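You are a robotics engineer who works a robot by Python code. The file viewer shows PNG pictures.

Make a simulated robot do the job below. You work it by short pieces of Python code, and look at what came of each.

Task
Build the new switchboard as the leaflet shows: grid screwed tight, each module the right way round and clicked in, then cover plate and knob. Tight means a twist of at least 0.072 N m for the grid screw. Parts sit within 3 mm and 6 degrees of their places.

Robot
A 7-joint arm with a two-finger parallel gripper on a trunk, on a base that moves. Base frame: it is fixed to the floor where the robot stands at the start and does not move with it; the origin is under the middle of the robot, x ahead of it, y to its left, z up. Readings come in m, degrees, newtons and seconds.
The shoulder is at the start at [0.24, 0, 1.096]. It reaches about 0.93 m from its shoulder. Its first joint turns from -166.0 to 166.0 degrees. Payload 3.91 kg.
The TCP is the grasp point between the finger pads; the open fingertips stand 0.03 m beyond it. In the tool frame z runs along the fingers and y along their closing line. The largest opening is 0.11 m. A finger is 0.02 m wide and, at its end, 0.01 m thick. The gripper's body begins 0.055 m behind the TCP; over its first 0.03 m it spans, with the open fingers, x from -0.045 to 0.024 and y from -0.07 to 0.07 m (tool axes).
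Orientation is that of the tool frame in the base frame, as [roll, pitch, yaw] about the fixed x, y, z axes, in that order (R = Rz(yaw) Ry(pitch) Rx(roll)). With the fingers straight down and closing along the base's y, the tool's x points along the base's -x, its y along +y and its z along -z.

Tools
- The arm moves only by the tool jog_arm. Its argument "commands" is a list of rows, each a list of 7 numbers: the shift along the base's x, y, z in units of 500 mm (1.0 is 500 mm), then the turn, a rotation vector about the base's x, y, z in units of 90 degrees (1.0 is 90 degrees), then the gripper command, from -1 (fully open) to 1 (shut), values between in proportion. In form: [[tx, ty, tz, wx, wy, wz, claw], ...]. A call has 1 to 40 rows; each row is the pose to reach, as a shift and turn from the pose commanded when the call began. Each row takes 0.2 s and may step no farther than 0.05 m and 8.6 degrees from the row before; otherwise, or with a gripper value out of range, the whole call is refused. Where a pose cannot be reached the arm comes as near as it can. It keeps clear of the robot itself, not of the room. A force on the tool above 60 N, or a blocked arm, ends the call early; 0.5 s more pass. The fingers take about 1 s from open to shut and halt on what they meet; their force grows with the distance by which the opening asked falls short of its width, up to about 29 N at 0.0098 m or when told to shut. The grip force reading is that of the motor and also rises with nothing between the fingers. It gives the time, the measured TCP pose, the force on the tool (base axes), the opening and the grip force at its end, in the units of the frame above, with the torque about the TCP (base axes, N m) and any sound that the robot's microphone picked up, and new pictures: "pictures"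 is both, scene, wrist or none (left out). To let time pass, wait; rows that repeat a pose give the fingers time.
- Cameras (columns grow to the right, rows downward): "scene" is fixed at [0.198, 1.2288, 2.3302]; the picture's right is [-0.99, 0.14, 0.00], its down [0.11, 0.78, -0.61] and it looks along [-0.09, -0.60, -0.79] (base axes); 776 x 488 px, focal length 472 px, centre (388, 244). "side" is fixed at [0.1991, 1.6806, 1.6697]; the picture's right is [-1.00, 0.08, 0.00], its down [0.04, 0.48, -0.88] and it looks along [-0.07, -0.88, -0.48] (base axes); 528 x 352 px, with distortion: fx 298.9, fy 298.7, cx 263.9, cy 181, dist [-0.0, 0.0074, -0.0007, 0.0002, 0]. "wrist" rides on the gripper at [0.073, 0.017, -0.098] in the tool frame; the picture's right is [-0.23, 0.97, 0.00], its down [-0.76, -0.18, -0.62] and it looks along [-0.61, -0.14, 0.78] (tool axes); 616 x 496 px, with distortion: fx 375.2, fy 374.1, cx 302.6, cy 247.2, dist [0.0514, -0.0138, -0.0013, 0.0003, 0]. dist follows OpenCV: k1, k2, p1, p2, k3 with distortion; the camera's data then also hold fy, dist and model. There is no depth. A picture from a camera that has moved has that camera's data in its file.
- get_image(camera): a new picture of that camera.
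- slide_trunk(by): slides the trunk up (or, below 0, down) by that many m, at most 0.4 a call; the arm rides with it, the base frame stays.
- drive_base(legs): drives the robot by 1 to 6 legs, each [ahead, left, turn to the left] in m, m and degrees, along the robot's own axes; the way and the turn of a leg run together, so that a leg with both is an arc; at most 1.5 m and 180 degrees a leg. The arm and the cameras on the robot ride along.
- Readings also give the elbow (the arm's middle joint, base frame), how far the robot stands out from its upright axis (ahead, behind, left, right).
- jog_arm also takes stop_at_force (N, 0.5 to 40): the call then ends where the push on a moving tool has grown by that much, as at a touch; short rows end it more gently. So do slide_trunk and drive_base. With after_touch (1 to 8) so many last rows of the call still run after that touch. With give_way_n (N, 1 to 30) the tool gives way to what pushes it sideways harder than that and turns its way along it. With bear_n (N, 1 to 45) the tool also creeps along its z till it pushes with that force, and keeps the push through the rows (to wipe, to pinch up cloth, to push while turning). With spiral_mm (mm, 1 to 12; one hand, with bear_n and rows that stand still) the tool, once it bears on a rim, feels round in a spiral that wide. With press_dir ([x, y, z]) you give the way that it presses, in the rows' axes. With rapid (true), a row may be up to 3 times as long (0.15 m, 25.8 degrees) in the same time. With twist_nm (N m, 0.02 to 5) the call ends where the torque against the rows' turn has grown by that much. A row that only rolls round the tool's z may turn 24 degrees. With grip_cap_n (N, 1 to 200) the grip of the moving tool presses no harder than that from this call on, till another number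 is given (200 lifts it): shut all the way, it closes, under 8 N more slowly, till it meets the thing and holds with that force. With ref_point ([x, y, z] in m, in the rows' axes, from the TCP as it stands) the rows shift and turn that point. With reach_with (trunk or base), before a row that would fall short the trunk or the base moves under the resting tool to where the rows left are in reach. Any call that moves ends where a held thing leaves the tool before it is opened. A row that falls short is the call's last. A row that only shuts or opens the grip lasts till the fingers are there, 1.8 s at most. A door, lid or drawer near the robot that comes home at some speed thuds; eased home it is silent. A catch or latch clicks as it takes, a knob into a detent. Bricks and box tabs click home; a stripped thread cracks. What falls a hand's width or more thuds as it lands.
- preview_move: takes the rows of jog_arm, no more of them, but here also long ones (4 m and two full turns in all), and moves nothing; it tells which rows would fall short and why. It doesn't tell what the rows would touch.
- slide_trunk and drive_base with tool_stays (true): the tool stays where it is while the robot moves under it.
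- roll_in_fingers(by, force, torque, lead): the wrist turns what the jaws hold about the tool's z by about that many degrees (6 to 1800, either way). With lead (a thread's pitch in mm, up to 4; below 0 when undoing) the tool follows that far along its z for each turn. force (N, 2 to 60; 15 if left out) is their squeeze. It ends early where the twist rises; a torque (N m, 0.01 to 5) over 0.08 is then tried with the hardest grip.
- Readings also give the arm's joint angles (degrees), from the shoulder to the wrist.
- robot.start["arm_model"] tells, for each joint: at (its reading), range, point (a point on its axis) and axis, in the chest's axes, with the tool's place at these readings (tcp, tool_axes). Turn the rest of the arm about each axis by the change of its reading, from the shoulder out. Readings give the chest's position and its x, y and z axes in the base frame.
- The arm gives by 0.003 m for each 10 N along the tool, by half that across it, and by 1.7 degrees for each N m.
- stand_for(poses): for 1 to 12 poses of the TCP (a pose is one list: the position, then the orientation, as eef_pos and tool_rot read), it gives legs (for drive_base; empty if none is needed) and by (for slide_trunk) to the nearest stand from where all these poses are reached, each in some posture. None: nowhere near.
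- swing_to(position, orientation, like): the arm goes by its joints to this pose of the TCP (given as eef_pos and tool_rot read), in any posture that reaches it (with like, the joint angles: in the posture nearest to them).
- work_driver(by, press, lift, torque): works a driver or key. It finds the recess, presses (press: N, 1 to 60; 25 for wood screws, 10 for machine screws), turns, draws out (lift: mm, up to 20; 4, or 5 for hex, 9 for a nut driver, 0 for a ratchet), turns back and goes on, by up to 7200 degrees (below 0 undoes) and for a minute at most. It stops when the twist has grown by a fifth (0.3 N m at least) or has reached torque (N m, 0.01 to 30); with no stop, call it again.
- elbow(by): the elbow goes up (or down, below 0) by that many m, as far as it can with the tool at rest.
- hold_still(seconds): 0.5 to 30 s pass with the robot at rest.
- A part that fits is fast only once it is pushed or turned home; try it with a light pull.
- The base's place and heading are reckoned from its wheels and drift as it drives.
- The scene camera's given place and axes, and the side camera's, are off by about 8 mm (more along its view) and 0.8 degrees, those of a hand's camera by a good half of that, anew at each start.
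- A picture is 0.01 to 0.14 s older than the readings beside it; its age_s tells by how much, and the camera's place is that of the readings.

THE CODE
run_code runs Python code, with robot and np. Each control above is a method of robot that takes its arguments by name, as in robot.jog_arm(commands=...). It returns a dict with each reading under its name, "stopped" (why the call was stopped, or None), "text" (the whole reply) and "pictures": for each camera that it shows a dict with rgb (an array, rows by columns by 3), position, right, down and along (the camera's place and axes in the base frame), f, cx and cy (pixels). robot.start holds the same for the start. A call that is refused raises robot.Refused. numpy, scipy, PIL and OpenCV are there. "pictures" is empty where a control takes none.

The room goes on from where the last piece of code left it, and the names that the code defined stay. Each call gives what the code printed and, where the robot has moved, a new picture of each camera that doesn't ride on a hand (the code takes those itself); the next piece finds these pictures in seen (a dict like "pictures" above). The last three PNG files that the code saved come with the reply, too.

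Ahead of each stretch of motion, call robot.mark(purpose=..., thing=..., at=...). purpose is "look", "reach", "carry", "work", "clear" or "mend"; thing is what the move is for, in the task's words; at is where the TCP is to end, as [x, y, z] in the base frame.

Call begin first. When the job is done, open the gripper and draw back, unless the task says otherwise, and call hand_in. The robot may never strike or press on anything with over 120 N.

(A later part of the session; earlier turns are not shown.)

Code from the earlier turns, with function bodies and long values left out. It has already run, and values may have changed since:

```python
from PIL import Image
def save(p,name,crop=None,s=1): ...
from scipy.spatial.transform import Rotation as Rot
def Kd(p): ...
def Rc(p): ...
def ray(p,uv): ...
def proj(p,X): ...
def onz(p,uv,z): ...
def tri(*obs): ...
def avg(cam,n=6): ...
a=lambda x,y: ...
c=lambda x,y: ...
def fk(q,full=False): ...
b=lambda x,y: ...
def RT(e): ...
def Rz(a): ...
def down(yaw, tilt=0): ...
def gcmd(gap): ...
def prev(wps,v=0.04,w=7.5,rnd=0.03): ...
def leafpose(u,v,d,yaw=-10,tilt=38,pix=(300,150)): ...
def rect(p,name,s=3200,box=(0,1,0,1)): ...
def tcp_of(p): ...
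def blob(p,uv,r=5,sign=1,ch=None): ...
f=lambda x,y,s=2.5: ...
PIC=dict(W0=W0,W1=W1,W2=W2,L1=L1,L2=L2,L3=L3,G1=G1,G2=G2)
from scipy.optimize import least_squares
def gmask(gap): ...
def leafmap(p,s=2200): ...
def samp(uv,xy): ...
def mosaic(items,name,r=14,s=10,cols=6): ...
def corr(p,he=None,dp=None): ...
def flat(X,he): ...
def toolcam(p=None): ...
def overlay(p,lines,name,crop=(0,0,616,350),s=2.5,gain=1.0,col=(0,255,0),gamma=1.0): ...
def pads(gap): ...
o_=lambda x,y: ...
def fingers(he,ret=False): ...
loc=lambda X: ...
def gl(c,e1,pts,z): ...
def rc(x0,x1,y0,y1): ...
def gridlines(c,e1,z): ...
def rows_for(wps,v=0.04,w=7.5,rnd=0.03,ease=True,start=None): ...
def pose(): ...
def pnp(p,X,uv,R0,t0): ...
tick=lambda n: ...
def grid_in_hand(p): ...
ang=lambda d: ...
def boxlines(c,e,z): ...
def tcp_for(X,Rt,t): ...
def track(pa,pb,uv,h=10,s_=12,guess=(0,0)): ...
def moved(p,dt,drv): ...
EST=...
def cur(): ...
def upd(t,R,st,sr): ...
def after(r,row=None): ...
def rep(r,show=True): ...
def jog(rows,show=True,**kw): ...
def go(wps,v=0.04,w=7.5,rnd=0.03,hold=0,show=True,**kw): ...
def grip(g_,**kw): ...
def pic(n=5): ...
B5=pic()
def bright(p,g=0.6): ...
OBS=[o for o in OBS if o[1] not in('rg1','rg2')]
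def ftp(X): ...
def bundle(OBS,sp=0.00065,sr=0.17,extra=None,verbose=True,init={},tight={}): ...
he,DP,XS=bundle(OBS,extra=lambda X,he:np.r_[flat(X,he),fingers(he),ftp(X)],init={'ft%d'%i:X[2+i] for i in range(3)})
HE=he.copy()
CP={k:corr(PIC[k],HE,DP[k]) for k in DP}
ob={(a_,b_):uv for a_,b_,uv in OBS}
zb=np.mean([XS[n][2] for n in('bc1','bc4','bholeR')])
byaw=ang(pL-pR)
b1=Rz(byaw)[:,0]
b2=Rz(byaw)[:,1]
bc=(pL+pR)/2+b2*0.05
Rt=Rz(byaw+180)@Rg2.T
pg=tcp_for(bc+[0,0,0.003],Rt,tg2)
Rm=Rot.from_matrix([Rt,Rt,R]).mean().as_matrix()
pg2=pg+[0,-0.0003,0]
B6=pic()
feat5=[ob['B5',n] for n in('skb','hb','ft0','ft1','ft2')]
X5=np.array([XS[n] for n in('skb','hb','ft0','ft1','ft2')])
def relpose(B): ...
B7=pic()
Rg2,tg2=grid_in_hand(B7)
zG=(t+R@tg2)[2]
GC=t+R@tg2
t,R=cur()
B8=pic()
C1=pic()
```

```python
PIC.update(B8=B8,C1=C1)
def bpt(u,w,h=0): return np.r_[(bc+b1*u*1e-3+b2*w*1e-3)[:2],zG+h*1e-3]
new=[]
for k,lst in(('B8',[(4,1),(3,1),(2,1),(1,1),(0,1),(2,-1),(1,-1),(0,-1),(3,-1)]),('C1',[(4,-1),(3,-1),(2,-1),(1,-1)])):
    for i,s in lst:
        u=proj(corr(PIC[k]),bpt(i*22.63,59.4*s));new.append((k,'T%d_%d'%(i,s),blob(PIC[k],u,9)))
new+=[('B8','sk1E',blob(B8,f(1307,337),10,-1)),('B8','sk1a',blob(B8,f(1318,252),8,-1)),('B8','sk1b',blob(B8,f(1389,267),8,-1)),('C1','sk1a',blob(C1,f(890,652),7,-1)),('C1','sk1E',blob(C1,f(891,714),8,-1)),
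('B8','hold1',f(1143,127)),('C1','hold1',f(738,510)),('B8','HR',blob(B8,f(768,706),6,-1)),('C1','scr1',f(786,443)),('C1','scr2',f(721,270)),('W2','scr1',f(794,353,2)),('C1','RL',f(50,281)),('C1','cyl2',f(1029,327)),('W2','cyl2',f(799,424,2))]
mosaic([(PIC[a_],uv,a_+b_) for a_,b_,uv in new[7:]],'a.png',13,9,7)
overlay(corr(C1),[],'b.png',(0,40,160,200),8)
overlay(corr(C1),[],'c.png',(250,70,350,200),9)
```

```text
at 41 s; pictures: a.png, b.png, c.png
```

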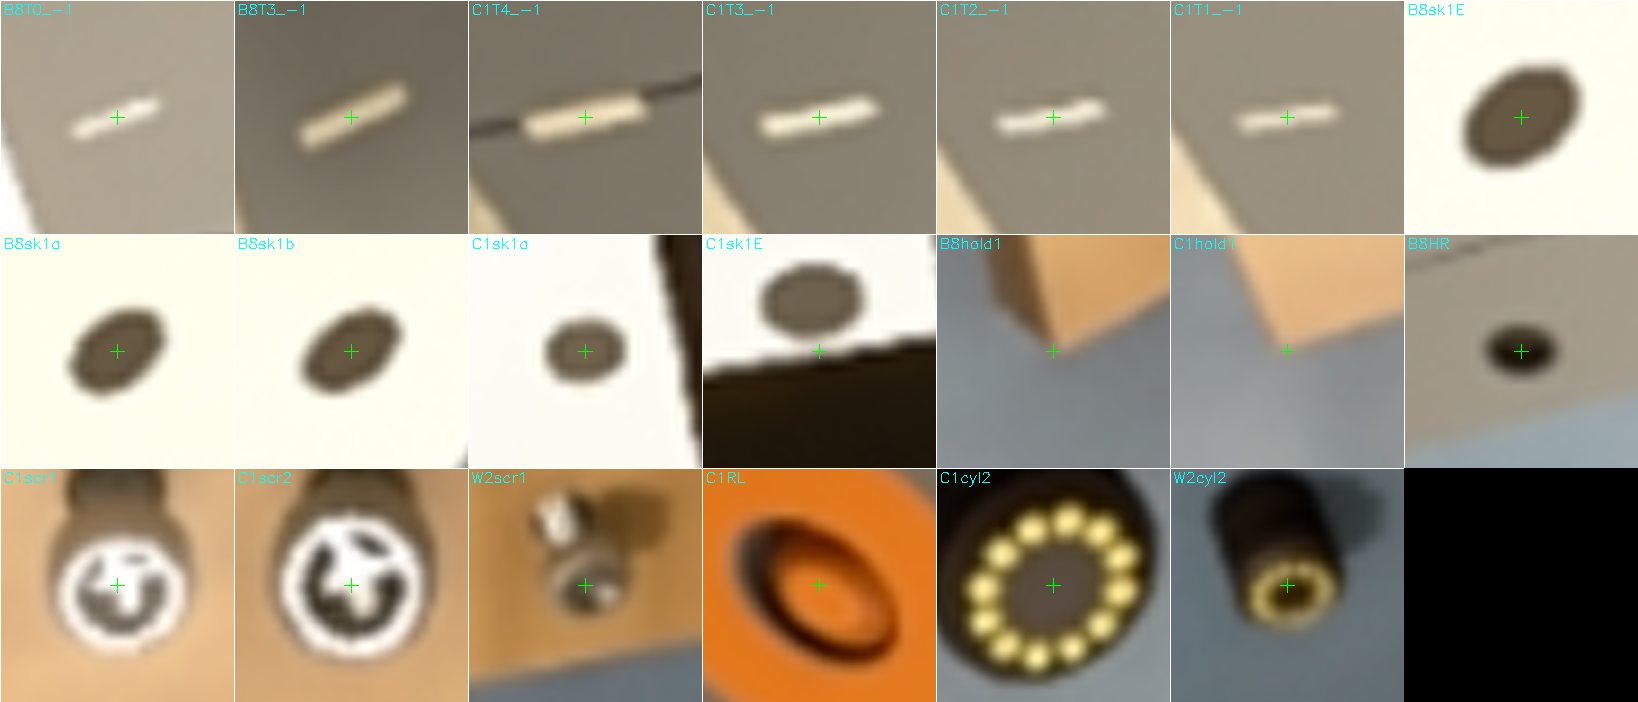

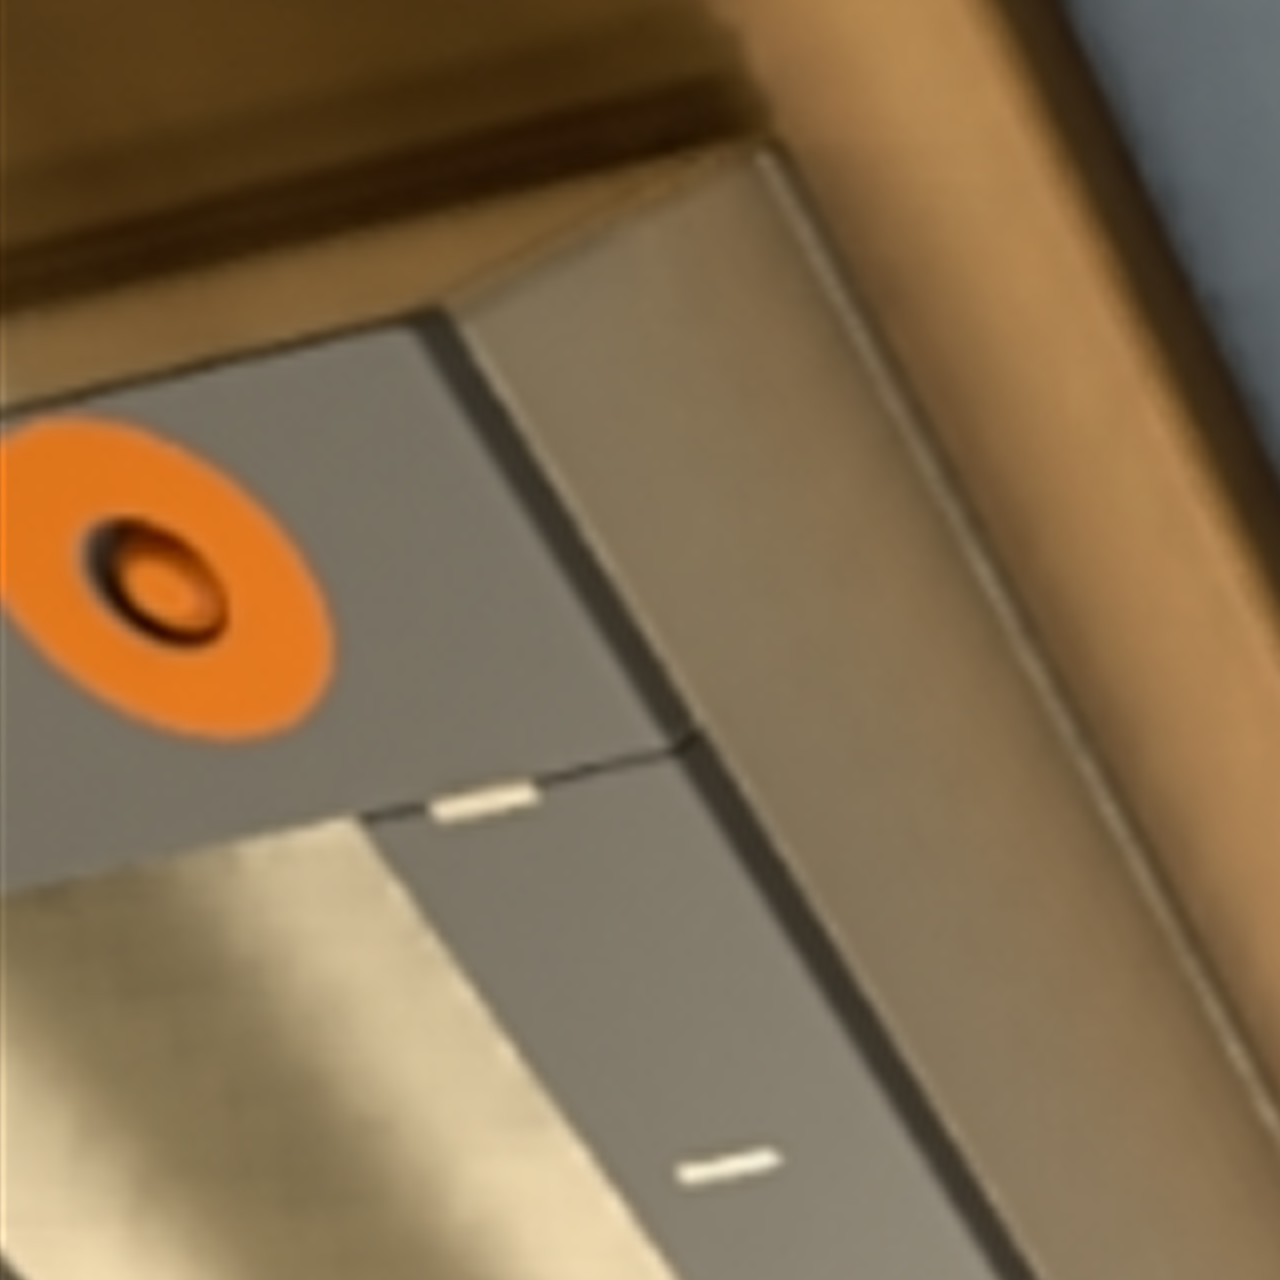

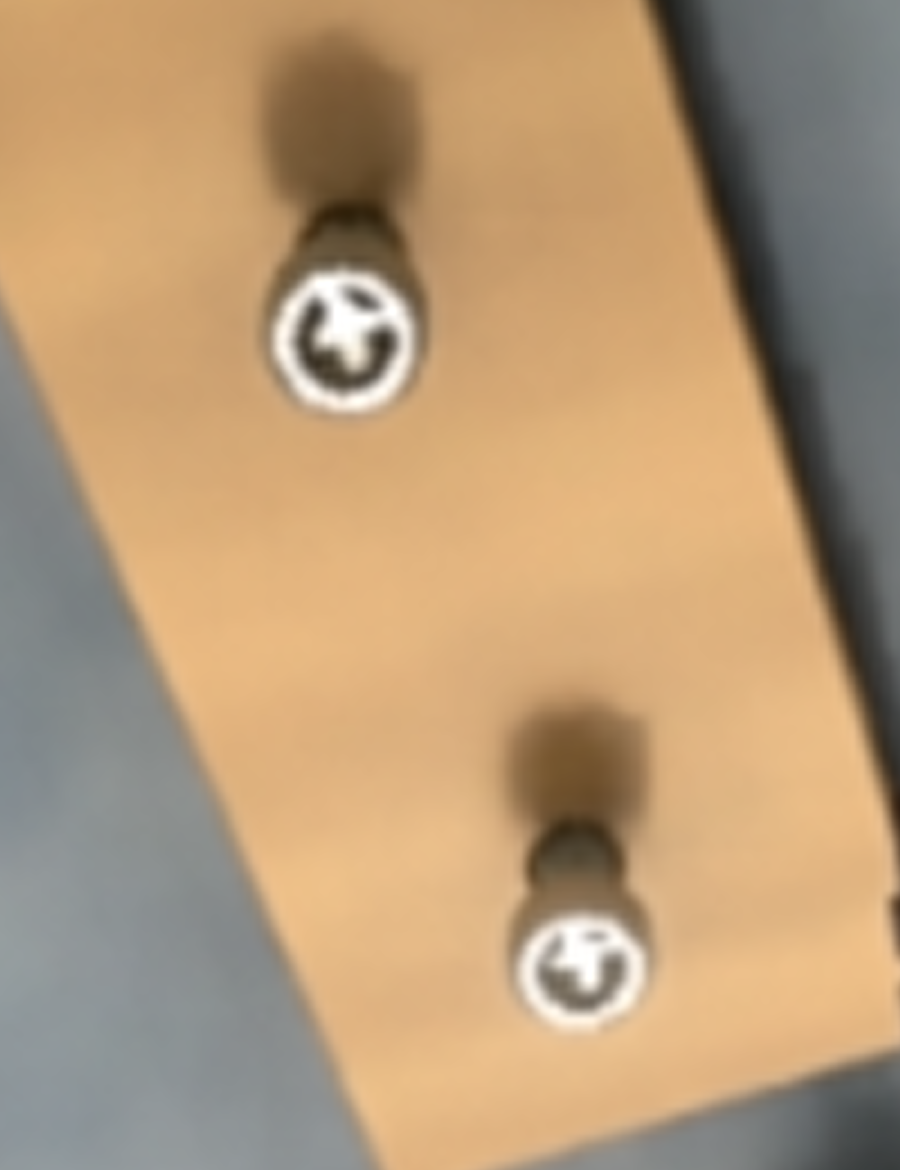

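```python
fix={('C1','sk1E'):(-.8,-5.5),('B8','hold1'):(.6,.5),('C1','hold1'):(-.5,.1),('C1','scr1'):(.4,.8),('W2','scr1'):(.2,.2),('W2','cyl2'):(.6,.8),('C1','cyl2'):(0,.3),('C1','RL'):(-.3,.5)}
for a_,b_,uv in new: OBS.append((a_,b_,uv+np.array(fix.get((a_,b_),(0,0)))))
ob={(a_,b_):uv for a_,b_,uv in OBS}
OBS=[o for o in OBS if not(o[1].startswith('lf') and o[0] in('G1',))]
he,DP,XS=bundle(OBS,extra=lambda X,he:np.r_[flat(X,he),fingers(he),ftp(X)],init=XS,tight=dict(B8=.7,C1=.7,B5=.7))
HE=he.copy();CP={k:corr(PIC[k],HE,DP[k]) for k in DP}
for n in XS:
    if n[:2] not in('lf','gn','gf','ft'): print(n,XS[n])
def fitgrid(obs):
    def res(x):
        r=[]
        for p,(u,w),uv in obs: r.append(proj(p,x[:3]+Rz(x[3])@[u*1e-3,w*1e-3,0])-uv)
        return np.concatenate(r)
    s=least_squares(res,np.r_[bc[:2],zG,byaw],x_scale=[1e-3]*3+[.1]);print('grid',s.x,np.abs(s.fun).max(),s.fun.std());return s.x
gob=[(CP[a_],(int(b_[1])*22.63,59.4*int(b_[3:])),uv) for a_,b_,uv in OBS if b_[0]=='T']+[(CP['B8'],(-103.8,0),ob['B8','HR']),(CP['C1'],(103.8,-50),ob['C1','RL'])]
x=fitgrid(gob)
for n in('scr1','scr2'): print(n,onz(CP['C1'],ob['C1',n],XS['scr1'][2]))
# grid thickness from its corner
top=onz(CP['C1'],(408/8,40+330/8),x[2]);print(top,[(h,proj(CP['C1'],top-[0,0,h]).round(1)) for h in(.003,.004,.005)],(442/8,40+308/8))
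```

```text
he rot deg [-0.0836  0.2127 -0.1843] +- [0.098  0.0873 0.0769] shift tool mm [  5.423    5.5961 -10.8374] +- [0.4119 0.3179 0.8102]
B1 drot [-0.1   0.06 -0.03] dpos [-0.02 -0.62 -0.05] med 0.13 max 0.4
B2 drot [-0.12 -0.08  0.1 ] dpos [ 0.14 -0.99  0.33] med 0.18 max 0.4
B5 drot [ 0.02  0.02 -0.02] dpos [ 0.21  0.21 -0.2 ] med 0.14 max 0.4
B8 drot [0.11 0.01 0.03] dpos [ 0.1   0.44 -0.26] med 0.05 max 0.2
C1 drot [-0.04  0.    0.02] dpos [ 0.08 -0.07  0.23] med 0.10 max 0.1
G1 drot [ 0.09 -0.04  0.03] dpos [ 0.82 -0.03  0.  ] med 0.11 max 0.6
G2 drot [-0.13 -0.07 -0.01] dpos [ 0.01 -0.34 -0.13] med 0.08 max 0.3
G3 drot [ 0.03  0.02 -0.01] dpos [-0.45  0.01 -0.14] med 0.08 max 0.3
G5 drot [ 0.07 -0.03 -0.15] dpos [0.49 0.49 0.14] med 0.05 max 0.1
L1 drot [-0.06  0.1  -0.01] dpos [-0.36  0.18  0.05] med 0.03 max 2.8
L2 drot [0.16 0.01 0.08] dpos [-0.16  1.04 -0.07] med 0.03 max 0.3
L3 drot [-0.    0.05 -0.1 ] dpos [ 0.11 -1.12 -0.5 ] med 0.04 max 0.1
M1 drot [0.05 0.11 0.06] dpos [-0.83 -0.18  0.44] med 0.10 max 0.2
W1 drot [ 0.06 -0.01 -0.03] dpos [0.08 0.63 0.15] med 0.25 max 0.3
W2 drot [ 0.04 -0.03  0.04] dpos [-0.61 -0.26  0.25] med 0.14 max 0.4
ringL [ 0.9501 -0.0422  0.8171]
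holeL [ 0.9995 -0.0512  0.8169]
woodc [ 0.887  -0.0982  0.8067]
bholeR [0.7159 0.3302 0.85  ]
bs1 [0.7814 0.2978 0.8101]
bc1 [0.7829 0.3102 0.8513]
usb [0.7765 0.2046 0.8319]
cyl1 [ 0.9588 -0.0117  0.8159]
covc [0.825  0.3105 0.8251]
sk1E [0.8946 0.3553 0.8323]
sk1a [0.901  0.3764 0.8323]
sk1b [0.9151 0.3636 0.8322]
bpinRc [0.7649 0.3219 0.8524]
bs2 [0.6435 0.3227 0.81  ]
rg5 [ 0.8134 -0.0235  0.8328]
rg4 [ 0.802  -0.0312  0.8326]
rg3 [ 0.7994 -0.0447  0.8327]
bc4 [0.6456 0.3351 0.8497]
hold1 [0.8768 0.4195 0.8125]
knob [0.7277 0.0065 0.8097]
skb [0.8743 0.3637 0.7995]
hb [0.8774 0.4196 0.7982]
skf [0.8709 0.3627 0.8218]
T2_-1 [0.8002 0.4668 0.8549]
T1_-1 [0.7962 0.4447 0.8552]
T3_-1 [0.8042 0.4891 0.855 ]
scr1 [0.8975 0.4384 0.8264]
cyl2 [0.9534 0.439  0.8161]
grid [ 0.7338  0.4327  0.8548 79.9116] 1.0541314840346274 0.29446921655599234
scr1 [0.8975 0.4385 0.8264]
scr2 [0.8995 0.4786 0.8264]
[0.8228 0.5309 0.8548] [(0.003, array([54.9, 79.1])), (0.004, array([56.2, 78.4])), (0.005, array([57.5, 77.7]))] (55.25, 78.5)
at 41 s; pictures: none, as the robot has not moved
```

```python
bc=np.r_[x[:2],zb];zG=x[2];byaw=79.88;b1=Rz(byaw)[:,0];b2=Rz(byaw)[:,1]
S1=XS['scr1'].copy();S2=onz(CP['C1'],ob['C1','scr2'],S1[2])
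EST['t']=EST['t']+DP['C1'][3:]
robot.mark(purpose='reach',thing='grid screw',at=(S1+[0,0,0.0265]).tolist())
go([(S1+[0,0,0.038],down(260),gcmd(0.026))],v=0.02,rnd=0.015)
C2=pic();PIC['C2']=C2
def circ(c,r,n=24,R=np.eye(3)): return [np.array(c)+R@[r*np.cos(a_),r*np.sin(a_),0] for a_ in np.linspace(0,2*np.pi,n+1)]
def screwlines(S,rh=.004,hh=.004,rs=.0025,L=.014): return [circ(S,rh),circ(S-[0,0,hh],rh),circ(S-[0,0,L],rs)]
overlay(corr(C2),screwlines(S1)+screwlines(S2),'a.png',(220,50,380,250),6)
overlay(corr(C2),[],'b.png',(220,50,380,250),6)
```

```text
t 42.0 est [0.8977 0.4392 0.8642] yaw -99.90 lean [0.11 0.09] F [0.5, -0.6, -0.1] M [-0.01, -0.03, 0.0] gap 0.0255 gf 0.1 q [-68, 96, 103, 73, 80, 80, -83] | stopped: None
at 42 s; pictures: scene, side, a.png, b.png
```

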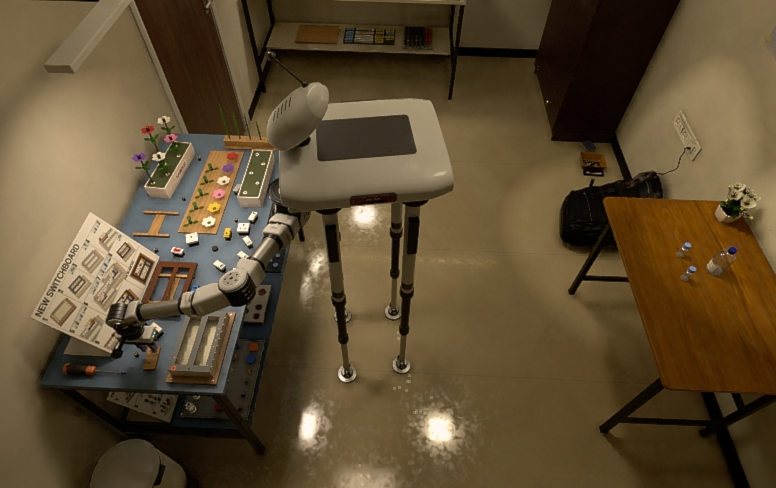

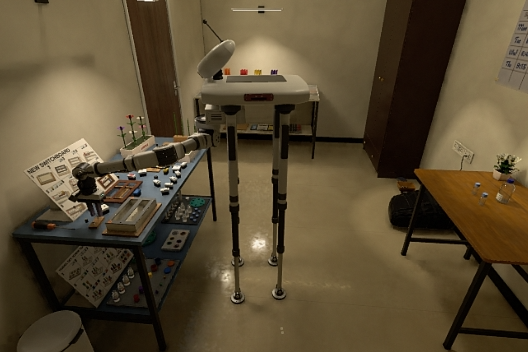

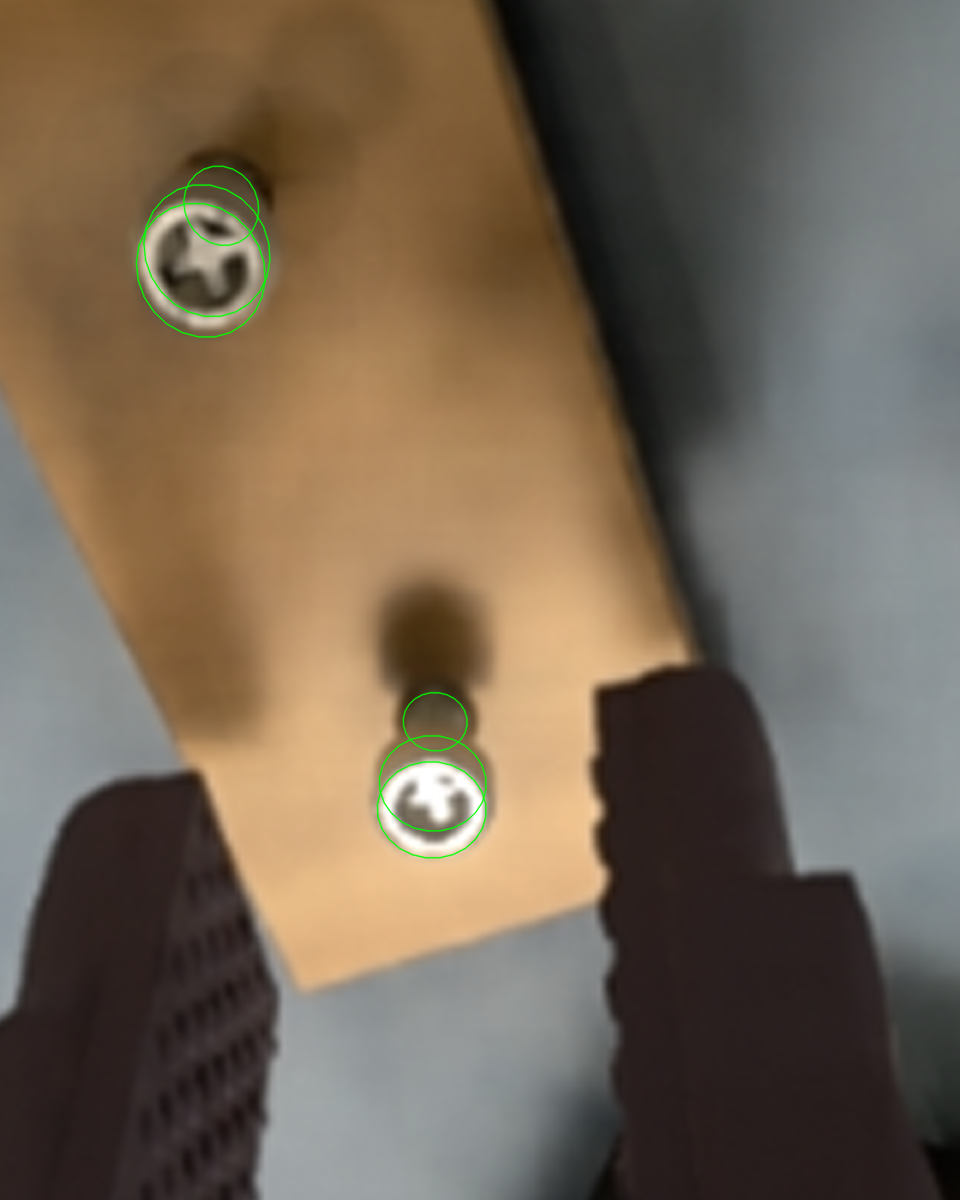

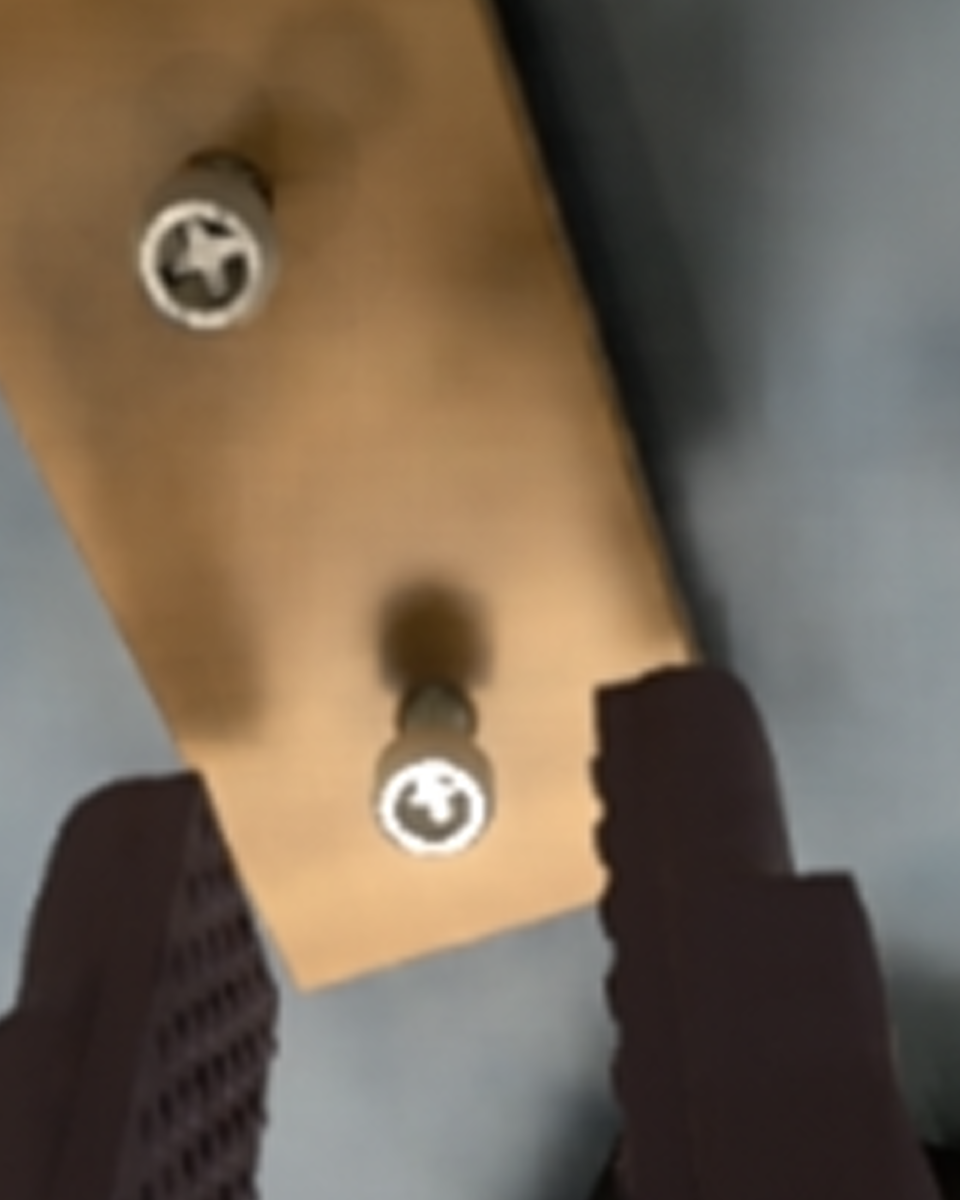

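```python
go([(S1+[0,0.0002,0.0263],down(260))],v=0.008,rnd=0.004)
grip(1.0)
C3=pic();t3,R3=cur()
HRp=bpt(-103.8,0);HLp=bpt(103.8,0)
robot.mark(purpose='carry',thing='grid screw',at=(HRp+[0,0,0.045]).tolist())
t,R=cur()
go([(t+[0,0,0.022],None),(t+[0,0,0.06],None),([0.85,0.41,0.93],down(275)),(HRp+[0,0,0.075],down(318))],v=0.03,rnd=0.012)
C4=pic()
ims=[overlay(corr(C3),screwlines(S1,.0043,.005),None,(240,130,350,250),7),overlay(corr(C4),[],None,(240,130,350,250),7)]
Image.fromarray(np.hstack(ims)).save('a.png')
overlay(corr(C4),gridlines(bc,b1,zG)+[circ(HRp,.003)],'b.png')
```

```text
t 43.0 est [0.8974 0.4354 0.8529] yaw -99.87 lean [0.12 0.11] F [-0.2, 0.4, 0.7] M [0.03, -0.03, -0.01] gap 0.0255 gf 0.1 q [-68, 95, 103, 73, 81, 79, -83] | stopped: None
t 44.0 est [0.8974 0.4354 0.8529] yaw -99.87 lean [0.12 0.11] F [0.1, 0.3, -0.1] M [0.0, -0.04, 0.03] gap 0.0079 gf 28.8 q [-68, 95, 103, 73, 81, 79, -83] | stopped: None
   > mean force: [0.02, -0.01, -0.3]
t 46.7 est [0.7151 0.3315 0.9324] yaw -42.08 lean [-0.09 -0.05] F [0.0, -0.6, 0.4] M [0.01, -0.02, 0.01] gap 0.0079 gf 28.8 q [-95, 113, 96, 121, 73, 74, -161] | stopped: None
at 47 s; pictures: scene, side, a.png, b.png
```

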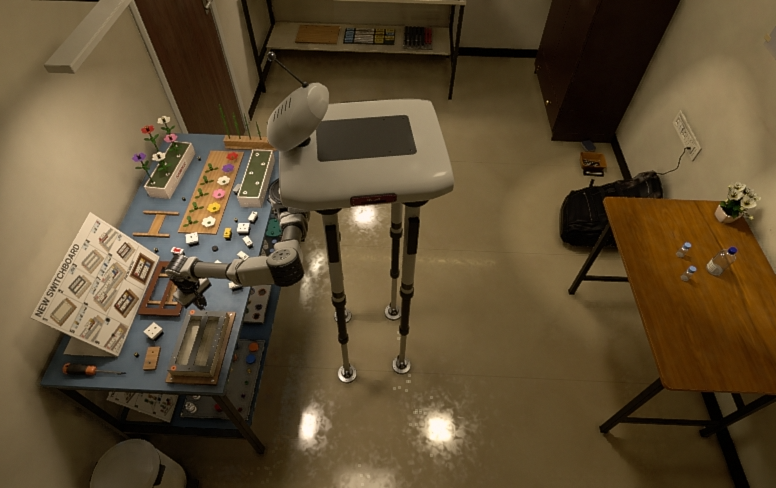

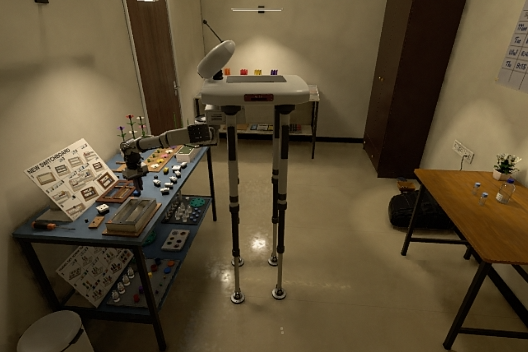

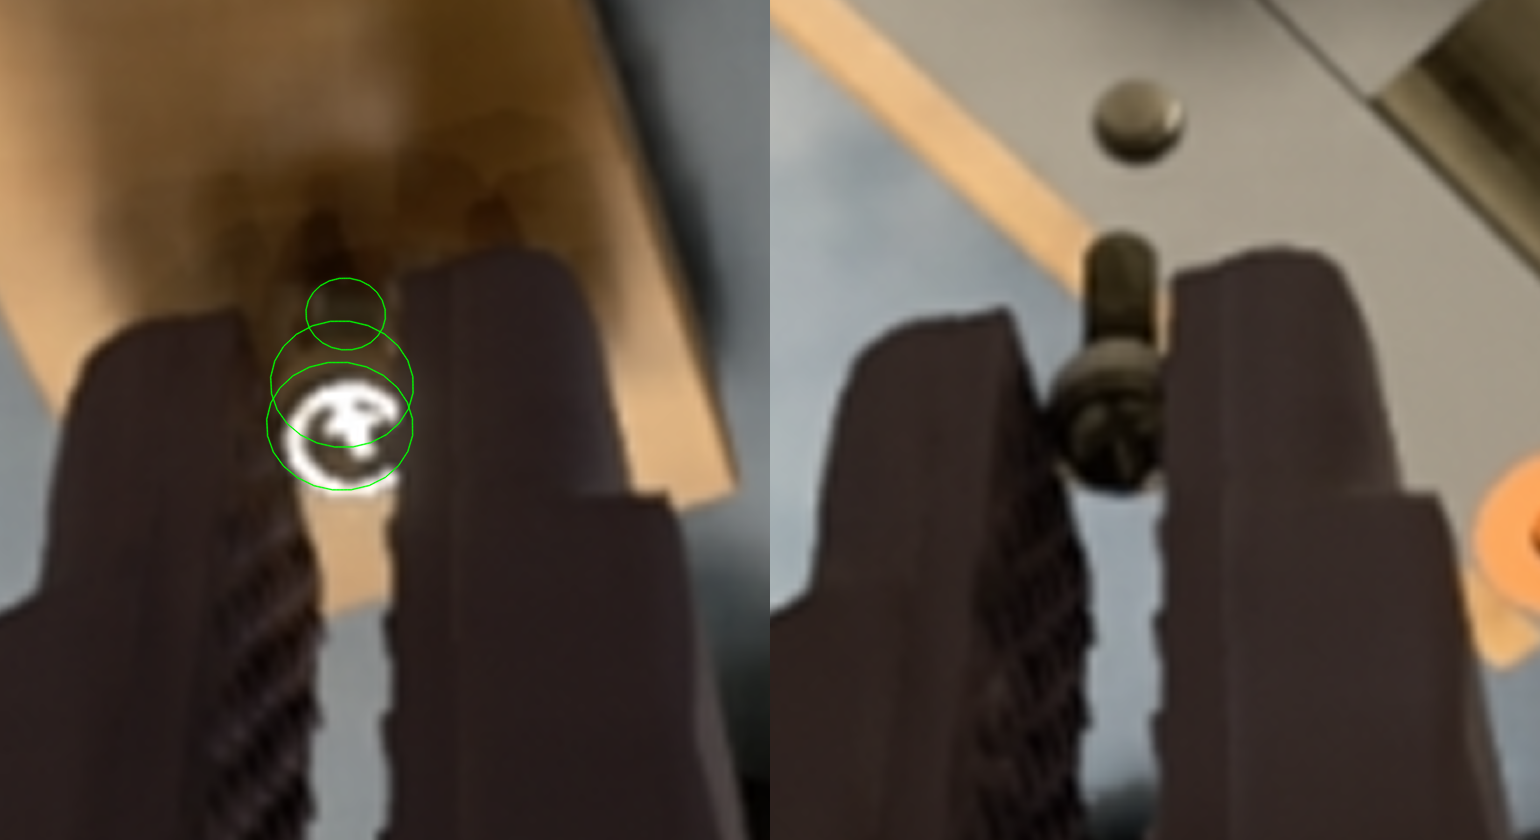

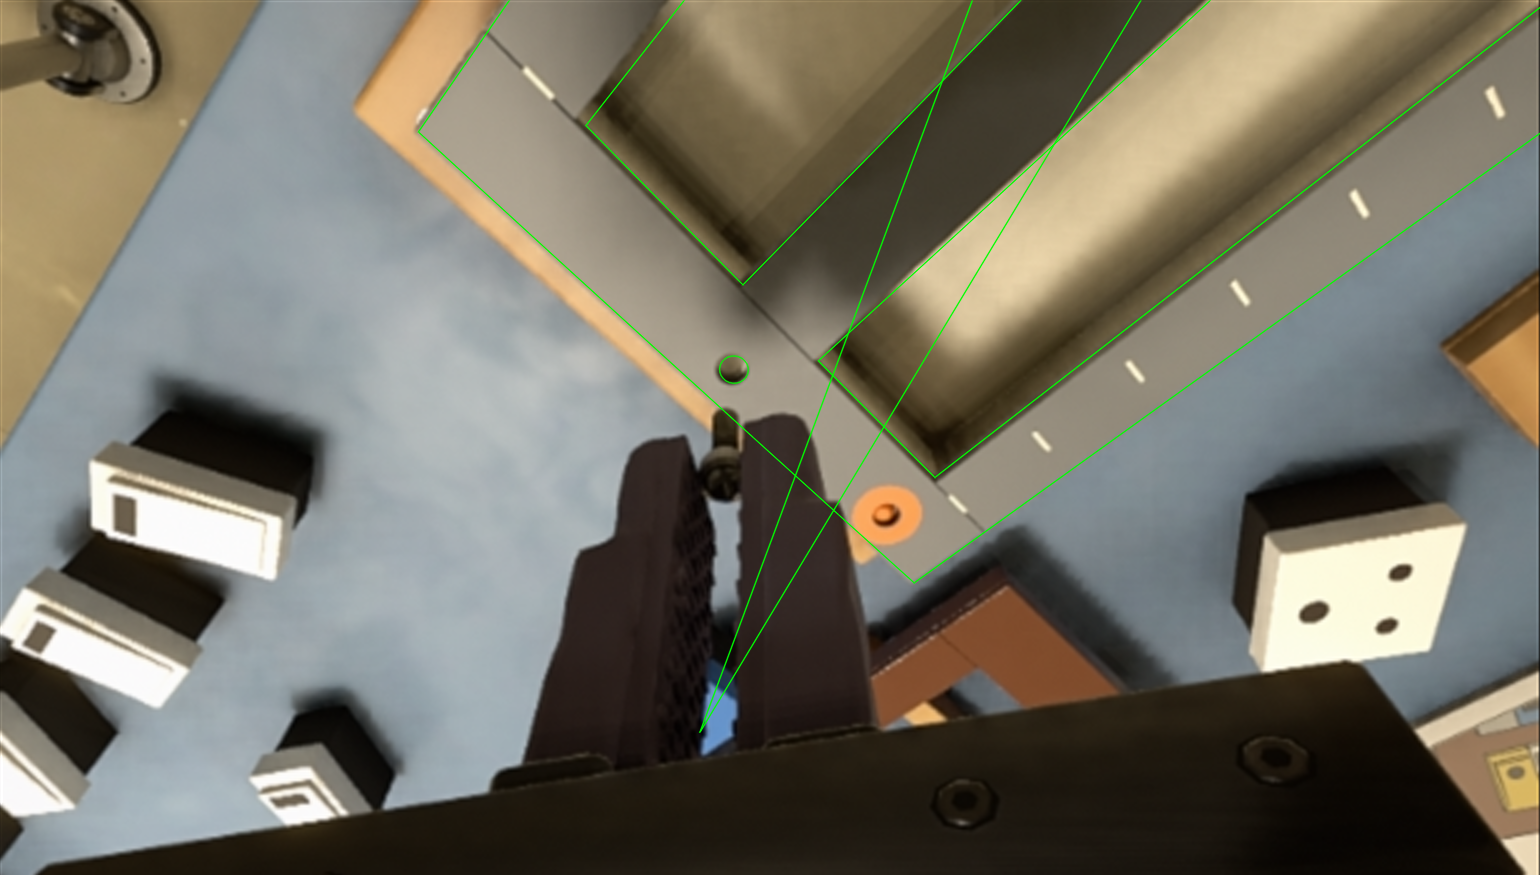

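```python
TC=toolcam(C4)
def on_tool_z(uv,z,p=None): return onz(toolcam(p),uv,z)
hd=np.array([240+345/7,130+437/7])
print('head top in tool',[on_tool_z(hd,z)*1e3 for z in(.0255,.0265,.0275)], 'from est',R3.T@(S1-t3)*1e3)
def locate(p,marks,verbose=True,st=0.0012,sr=0.25):
    # marks: list of (X, pixel); returns pose correction of the hand
    X=np.array([m[0] for m in marks]);uv=np.array([m[1] for m in marks])
    def res(x):
        e=(proj(corr(p,HE,x),X)-uv)/0.3;n=np.linalg.norm(e,axis=1,keepdims=True)+1e-9
        return np.r_[(e*np.sqrt(4*np.log1p(n*n/4))/n).ravel(),x[:3]/np.radians(sr),x[3:]/st]
    s=least_squares(res,np.zeros(6),x_scale=1e-3);dp=s.x
    e=np.linalg.norm(proj(corr(p,HE,dp),X)-uv,axis=1)
    if verbose: print('locate: drot',np.degrees(dp[:3]).round(2),'dpos',(dp[3:]*1e3).round(2),'res',e.round(1))
    return dp
def ticks_in(p,gap=None,skip=()):
    cp=corr(p);g=p['rgb'].astype(float).mean(2);out=[]
    for i in range(-4,5):
        for s in(-1,1):
            X=bpt(i*22.63,59.4*s);d=(X-cp['position'])@cp['along']
            if d<0.03 or (i,s) in skip: continue
            u=proj(cp,X);L=np.linalg.norm(proj(cp,bpt(i*22.63,62.5*s))-u);r=int(np.clip(L+3.5,5,15))
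            if not(r+2<u[0]<614-r and r+2<u[1]<335-u[0]*0.135-r): continue
            v=blob(p,u,r)
            if not np.all(np.isfinite(v)) or np.linalg.norm(v-u)>7: continue
            x0,y0=int(round(v[0])),int(round(v[1]))
            if not(r<=x0<616-r and r<=y0): continue
            pa=g[y0-r:y0+r+1,x0-r:x0+r+1];bg=np.median(pa);pk=g[y0-1:y0+2,x0-1:x0+2].max()
            if pk<bg*1.15+8 or (pa>bg+0.5*(pk-bg)).mean()>0.2 or (pa<bg*0.6).mean()>0.12: continue
            out.append((X,v))
    return out
def apply(p,dp):
    t,R=tcp_of(p);EST['t']=t+dp[3:];EST['R']=Rot.from_rotvec(dp[:3]).as_matrix()@R;EST['vt']=0.25e-3**2;EST['vr']=0.08**2
    return corr(p,HE,dp)
mk=ticks_in(C4)+[(XS[n],blob(C4,proj(corr(C4),XS[n]),9,-1)) for n in('sk1E','sk1a','sk1b')]
dp=locate(C4,mk);cC4=apply(C4,dp);print(cur()[0])
xs=on_tool_z(hd,.0265);St=np.array([xs[0],0,.0265])
def scr_tool(St,L): return [circ(St,.0044),circ(St+[0,0,.005],.0044),circ(St+[0,0,L],.002)]
Image.fromarray(np.hstack([overlay(TC,scr_tool(St,.021),None,(260,130,320,210),12,gamma=.6),overlay(cC4,[circ(HRp,.003),circ(HRp,.0025)],None,(260,130,320,210),12)])).save('a.png')
```

```text
head top in tool [array([ 2.7322, -0.1213, 25.5   ]), array([ 2.169 , -0.2899, 26.5   ]), array([ 1.6058, -0.4584, 27.5   ])] from est [ 2.9102 -0.4452 26.4996]
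locate: drot [ 0.04 -0.2   0.1 ] dpos [ 0.2  -0.25 -0.83] res [0.1 0.6 0.1 0.  0.1 0.2 0.4 0.4 0.2 0.2]
[0.7153 0.3313 0.9316]
at 47 s; pictures: a.png
```

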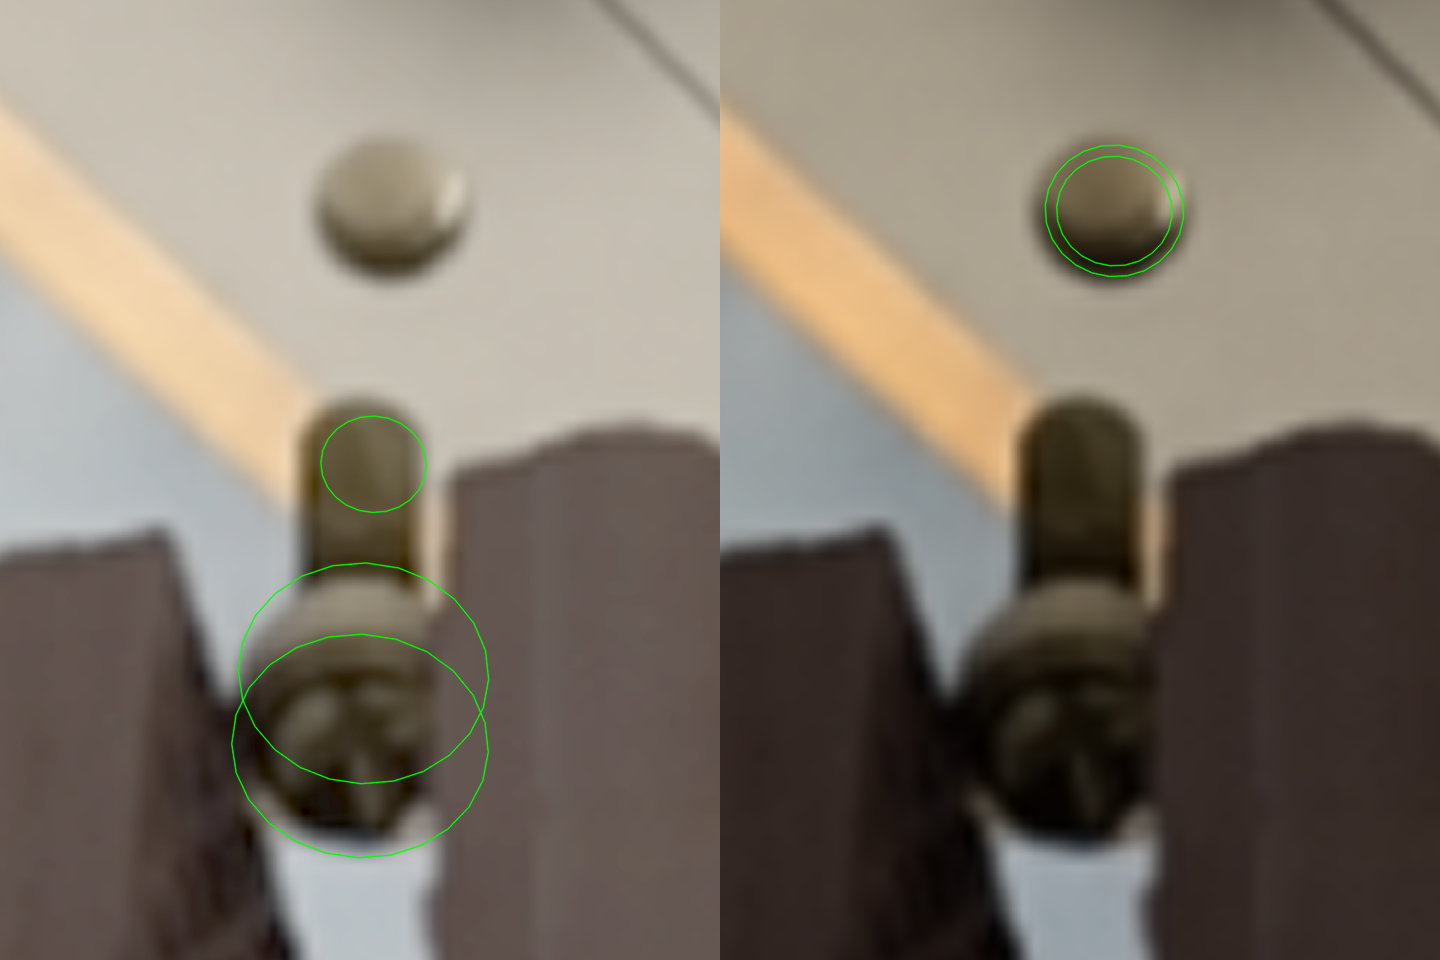

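```python
tipT=np.array([.0024,-.0004,.0485]);Rs=down(318)
go([(HRp+[0,0,.0025]-Rs@tipT,Rs)],v=0.012,rnd=0.008)
C5=pic()
def fix_pose(p,extra=(),**kw):
    mk=ticks_in(p,**kw)+list(extra);dp=locate(p,mk);return apply(p,dp)
def sockmarks(p,names=('sk1E','sk1a','sk1b')):
    out=[]
    for n in names:
        u=proj(corr(p),XS[n])
        if 12<u[0]<603 and 12<u[1]<320-u[0]*0.135: out.append((XS[n],blob(p,u,10,-1)))
    return out
cC5=fix_pose(C5,sockmarks(C5));t,R=cur();print('tip-hole',(t+R@tipT-HRp)*1e3)
Image.fromarray(np.hstack([overlay(cC5,[],None,(260,130,320,210),12,gamma=.8),overlay(cC5,[circ(HRp,.0033),t+R@tipT],None,(260,130,320,210),12)])).save('a.png')
```

```text
t 47.7 est [0.7177 0.3301 0.905 ] yaw -42.17 lean [-0.18 -0.06] F [1.4, 0.2, -0.6] M [-0.01, 0.02, 0.02] gap 0.0079 gf 28.4 q [-94, 111, 100, 121, 76, 72, -162] | stopped: None
locate: drot [-0.06  0.01 -0.01] dpos [-0.07 -0.28 -0.18] res [0.  0.  0.1 0.  0.  0.1]
tip-hole [-0.1928  0.5542  1.5011]
at 48 s; pictures: scene, side, a.png
```

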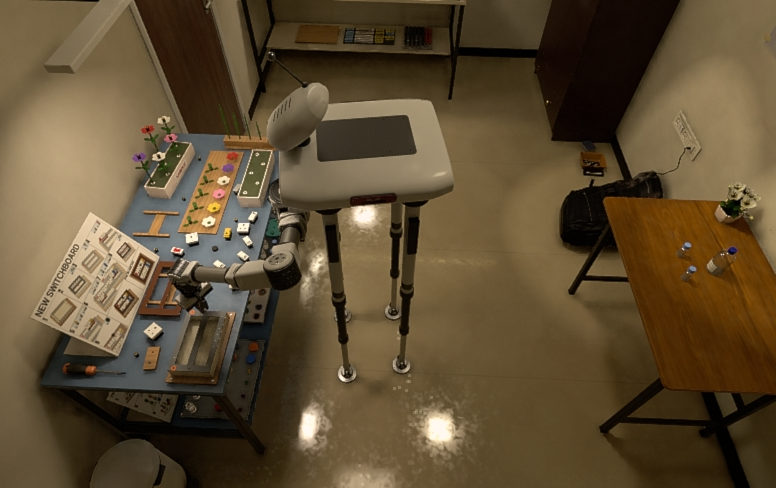

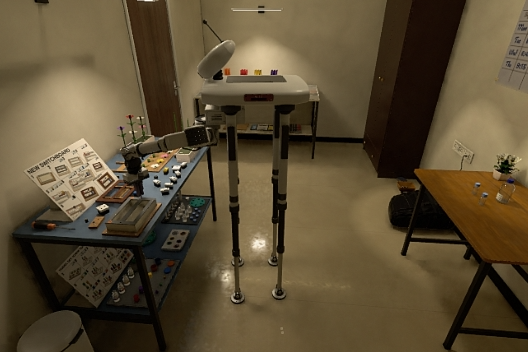

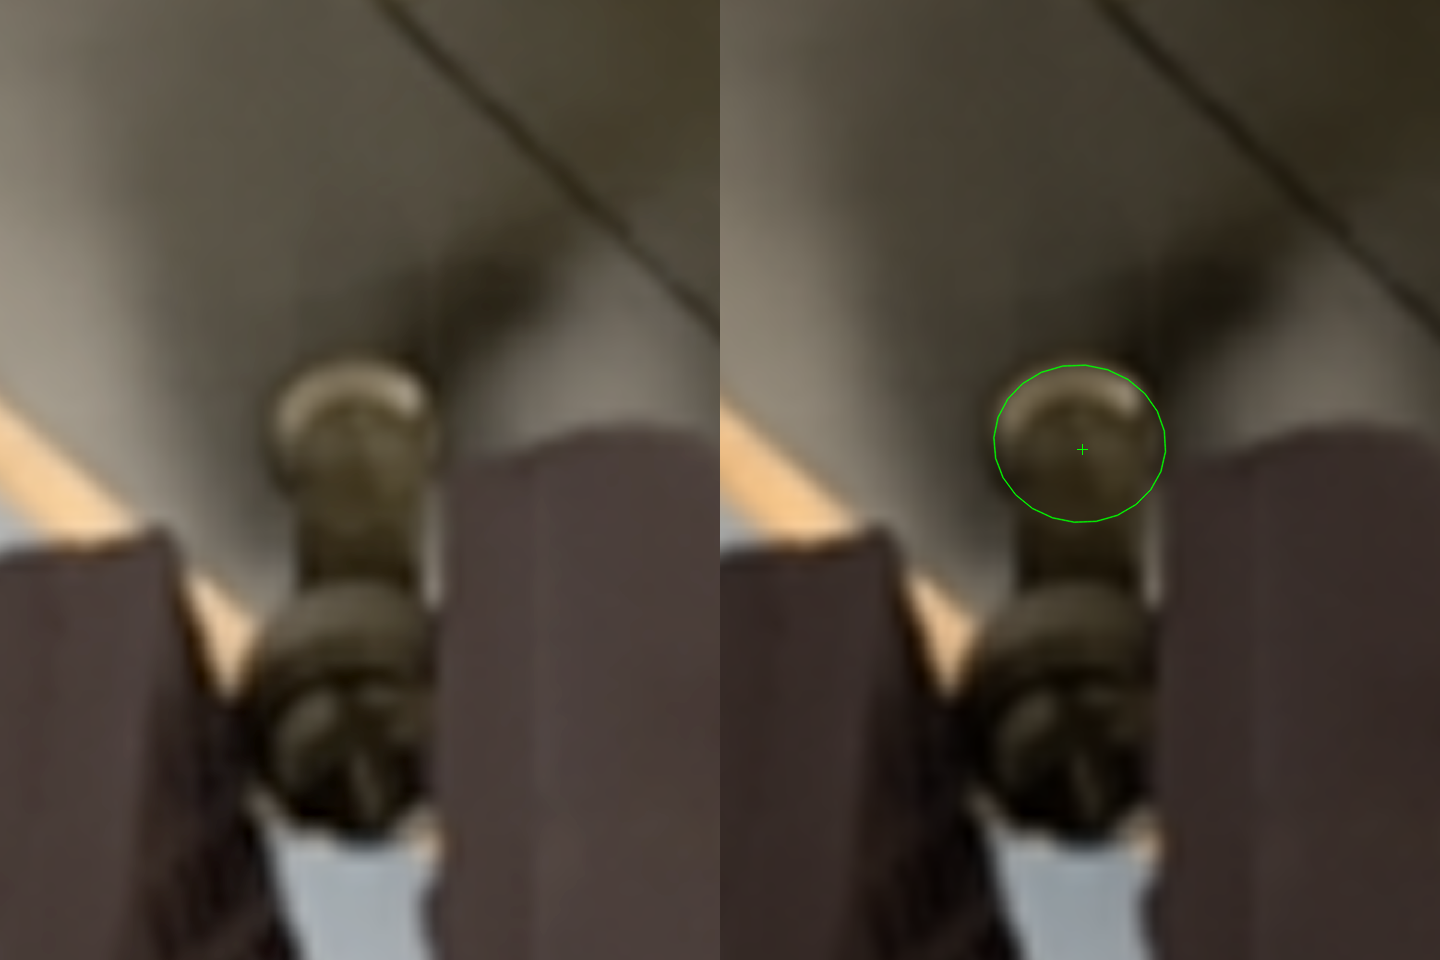

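```python
HRp=HRp+[-.00015,-.00005,0]
p1=HRp+[0,0,0]-Rs@tipT
robot.mark(purpose='work',thing='grid screw',at=(p1-[0,0,.006]).tolist())
r=go([(p1+[0,0,.001],Rs),(p1-[0,0,.015],Rs)],v=0.002,rnd=0.0005,stop_at_force=4)
C6=pic();cC6=fix_pose(C6);t,R=cur();print('tip-hole',(t+R@tipT-HRp)*1e3)
Image.fromarray(np.hstack([overlay(cC6,[],None,(260,130,320,210),12,gamma=.8),overlay(cC6,[circ(HRp,.0033),t+R@tipT],None,(260,130,320,210),12)])).save('a.png')
```

```text
t 50.2 est [0.7176 0.3289 0.8878] yaw -42.16 lean [-0.3  -0.27] F [0.0, -2.6, 0.3] M [-0.12, 0.06, -0.02] gap 0.0079 gf 28.6 q [-93, 109, 101, 122, 78, 71, -163] | stopped: stopped in row 9: the force on the tool changed by as much as was asked; the commanded pose now lies on the row's line, as far along as the tool got
   > stopped in row 9: the force on the tool changed by as much as was asked; the commanded pose now lies on the row's line, as far along as the tool got
locate: drot [ 0.01  0.01 -0.01] dpos [-0.55 -0.31 -0.5 ] res [0.1 0.1 0.2 0.1 0.1]
tip-hole [ -0.6725  -0.7846 -15.9515]
at 50 s; pictures: scene, side, a.png
```

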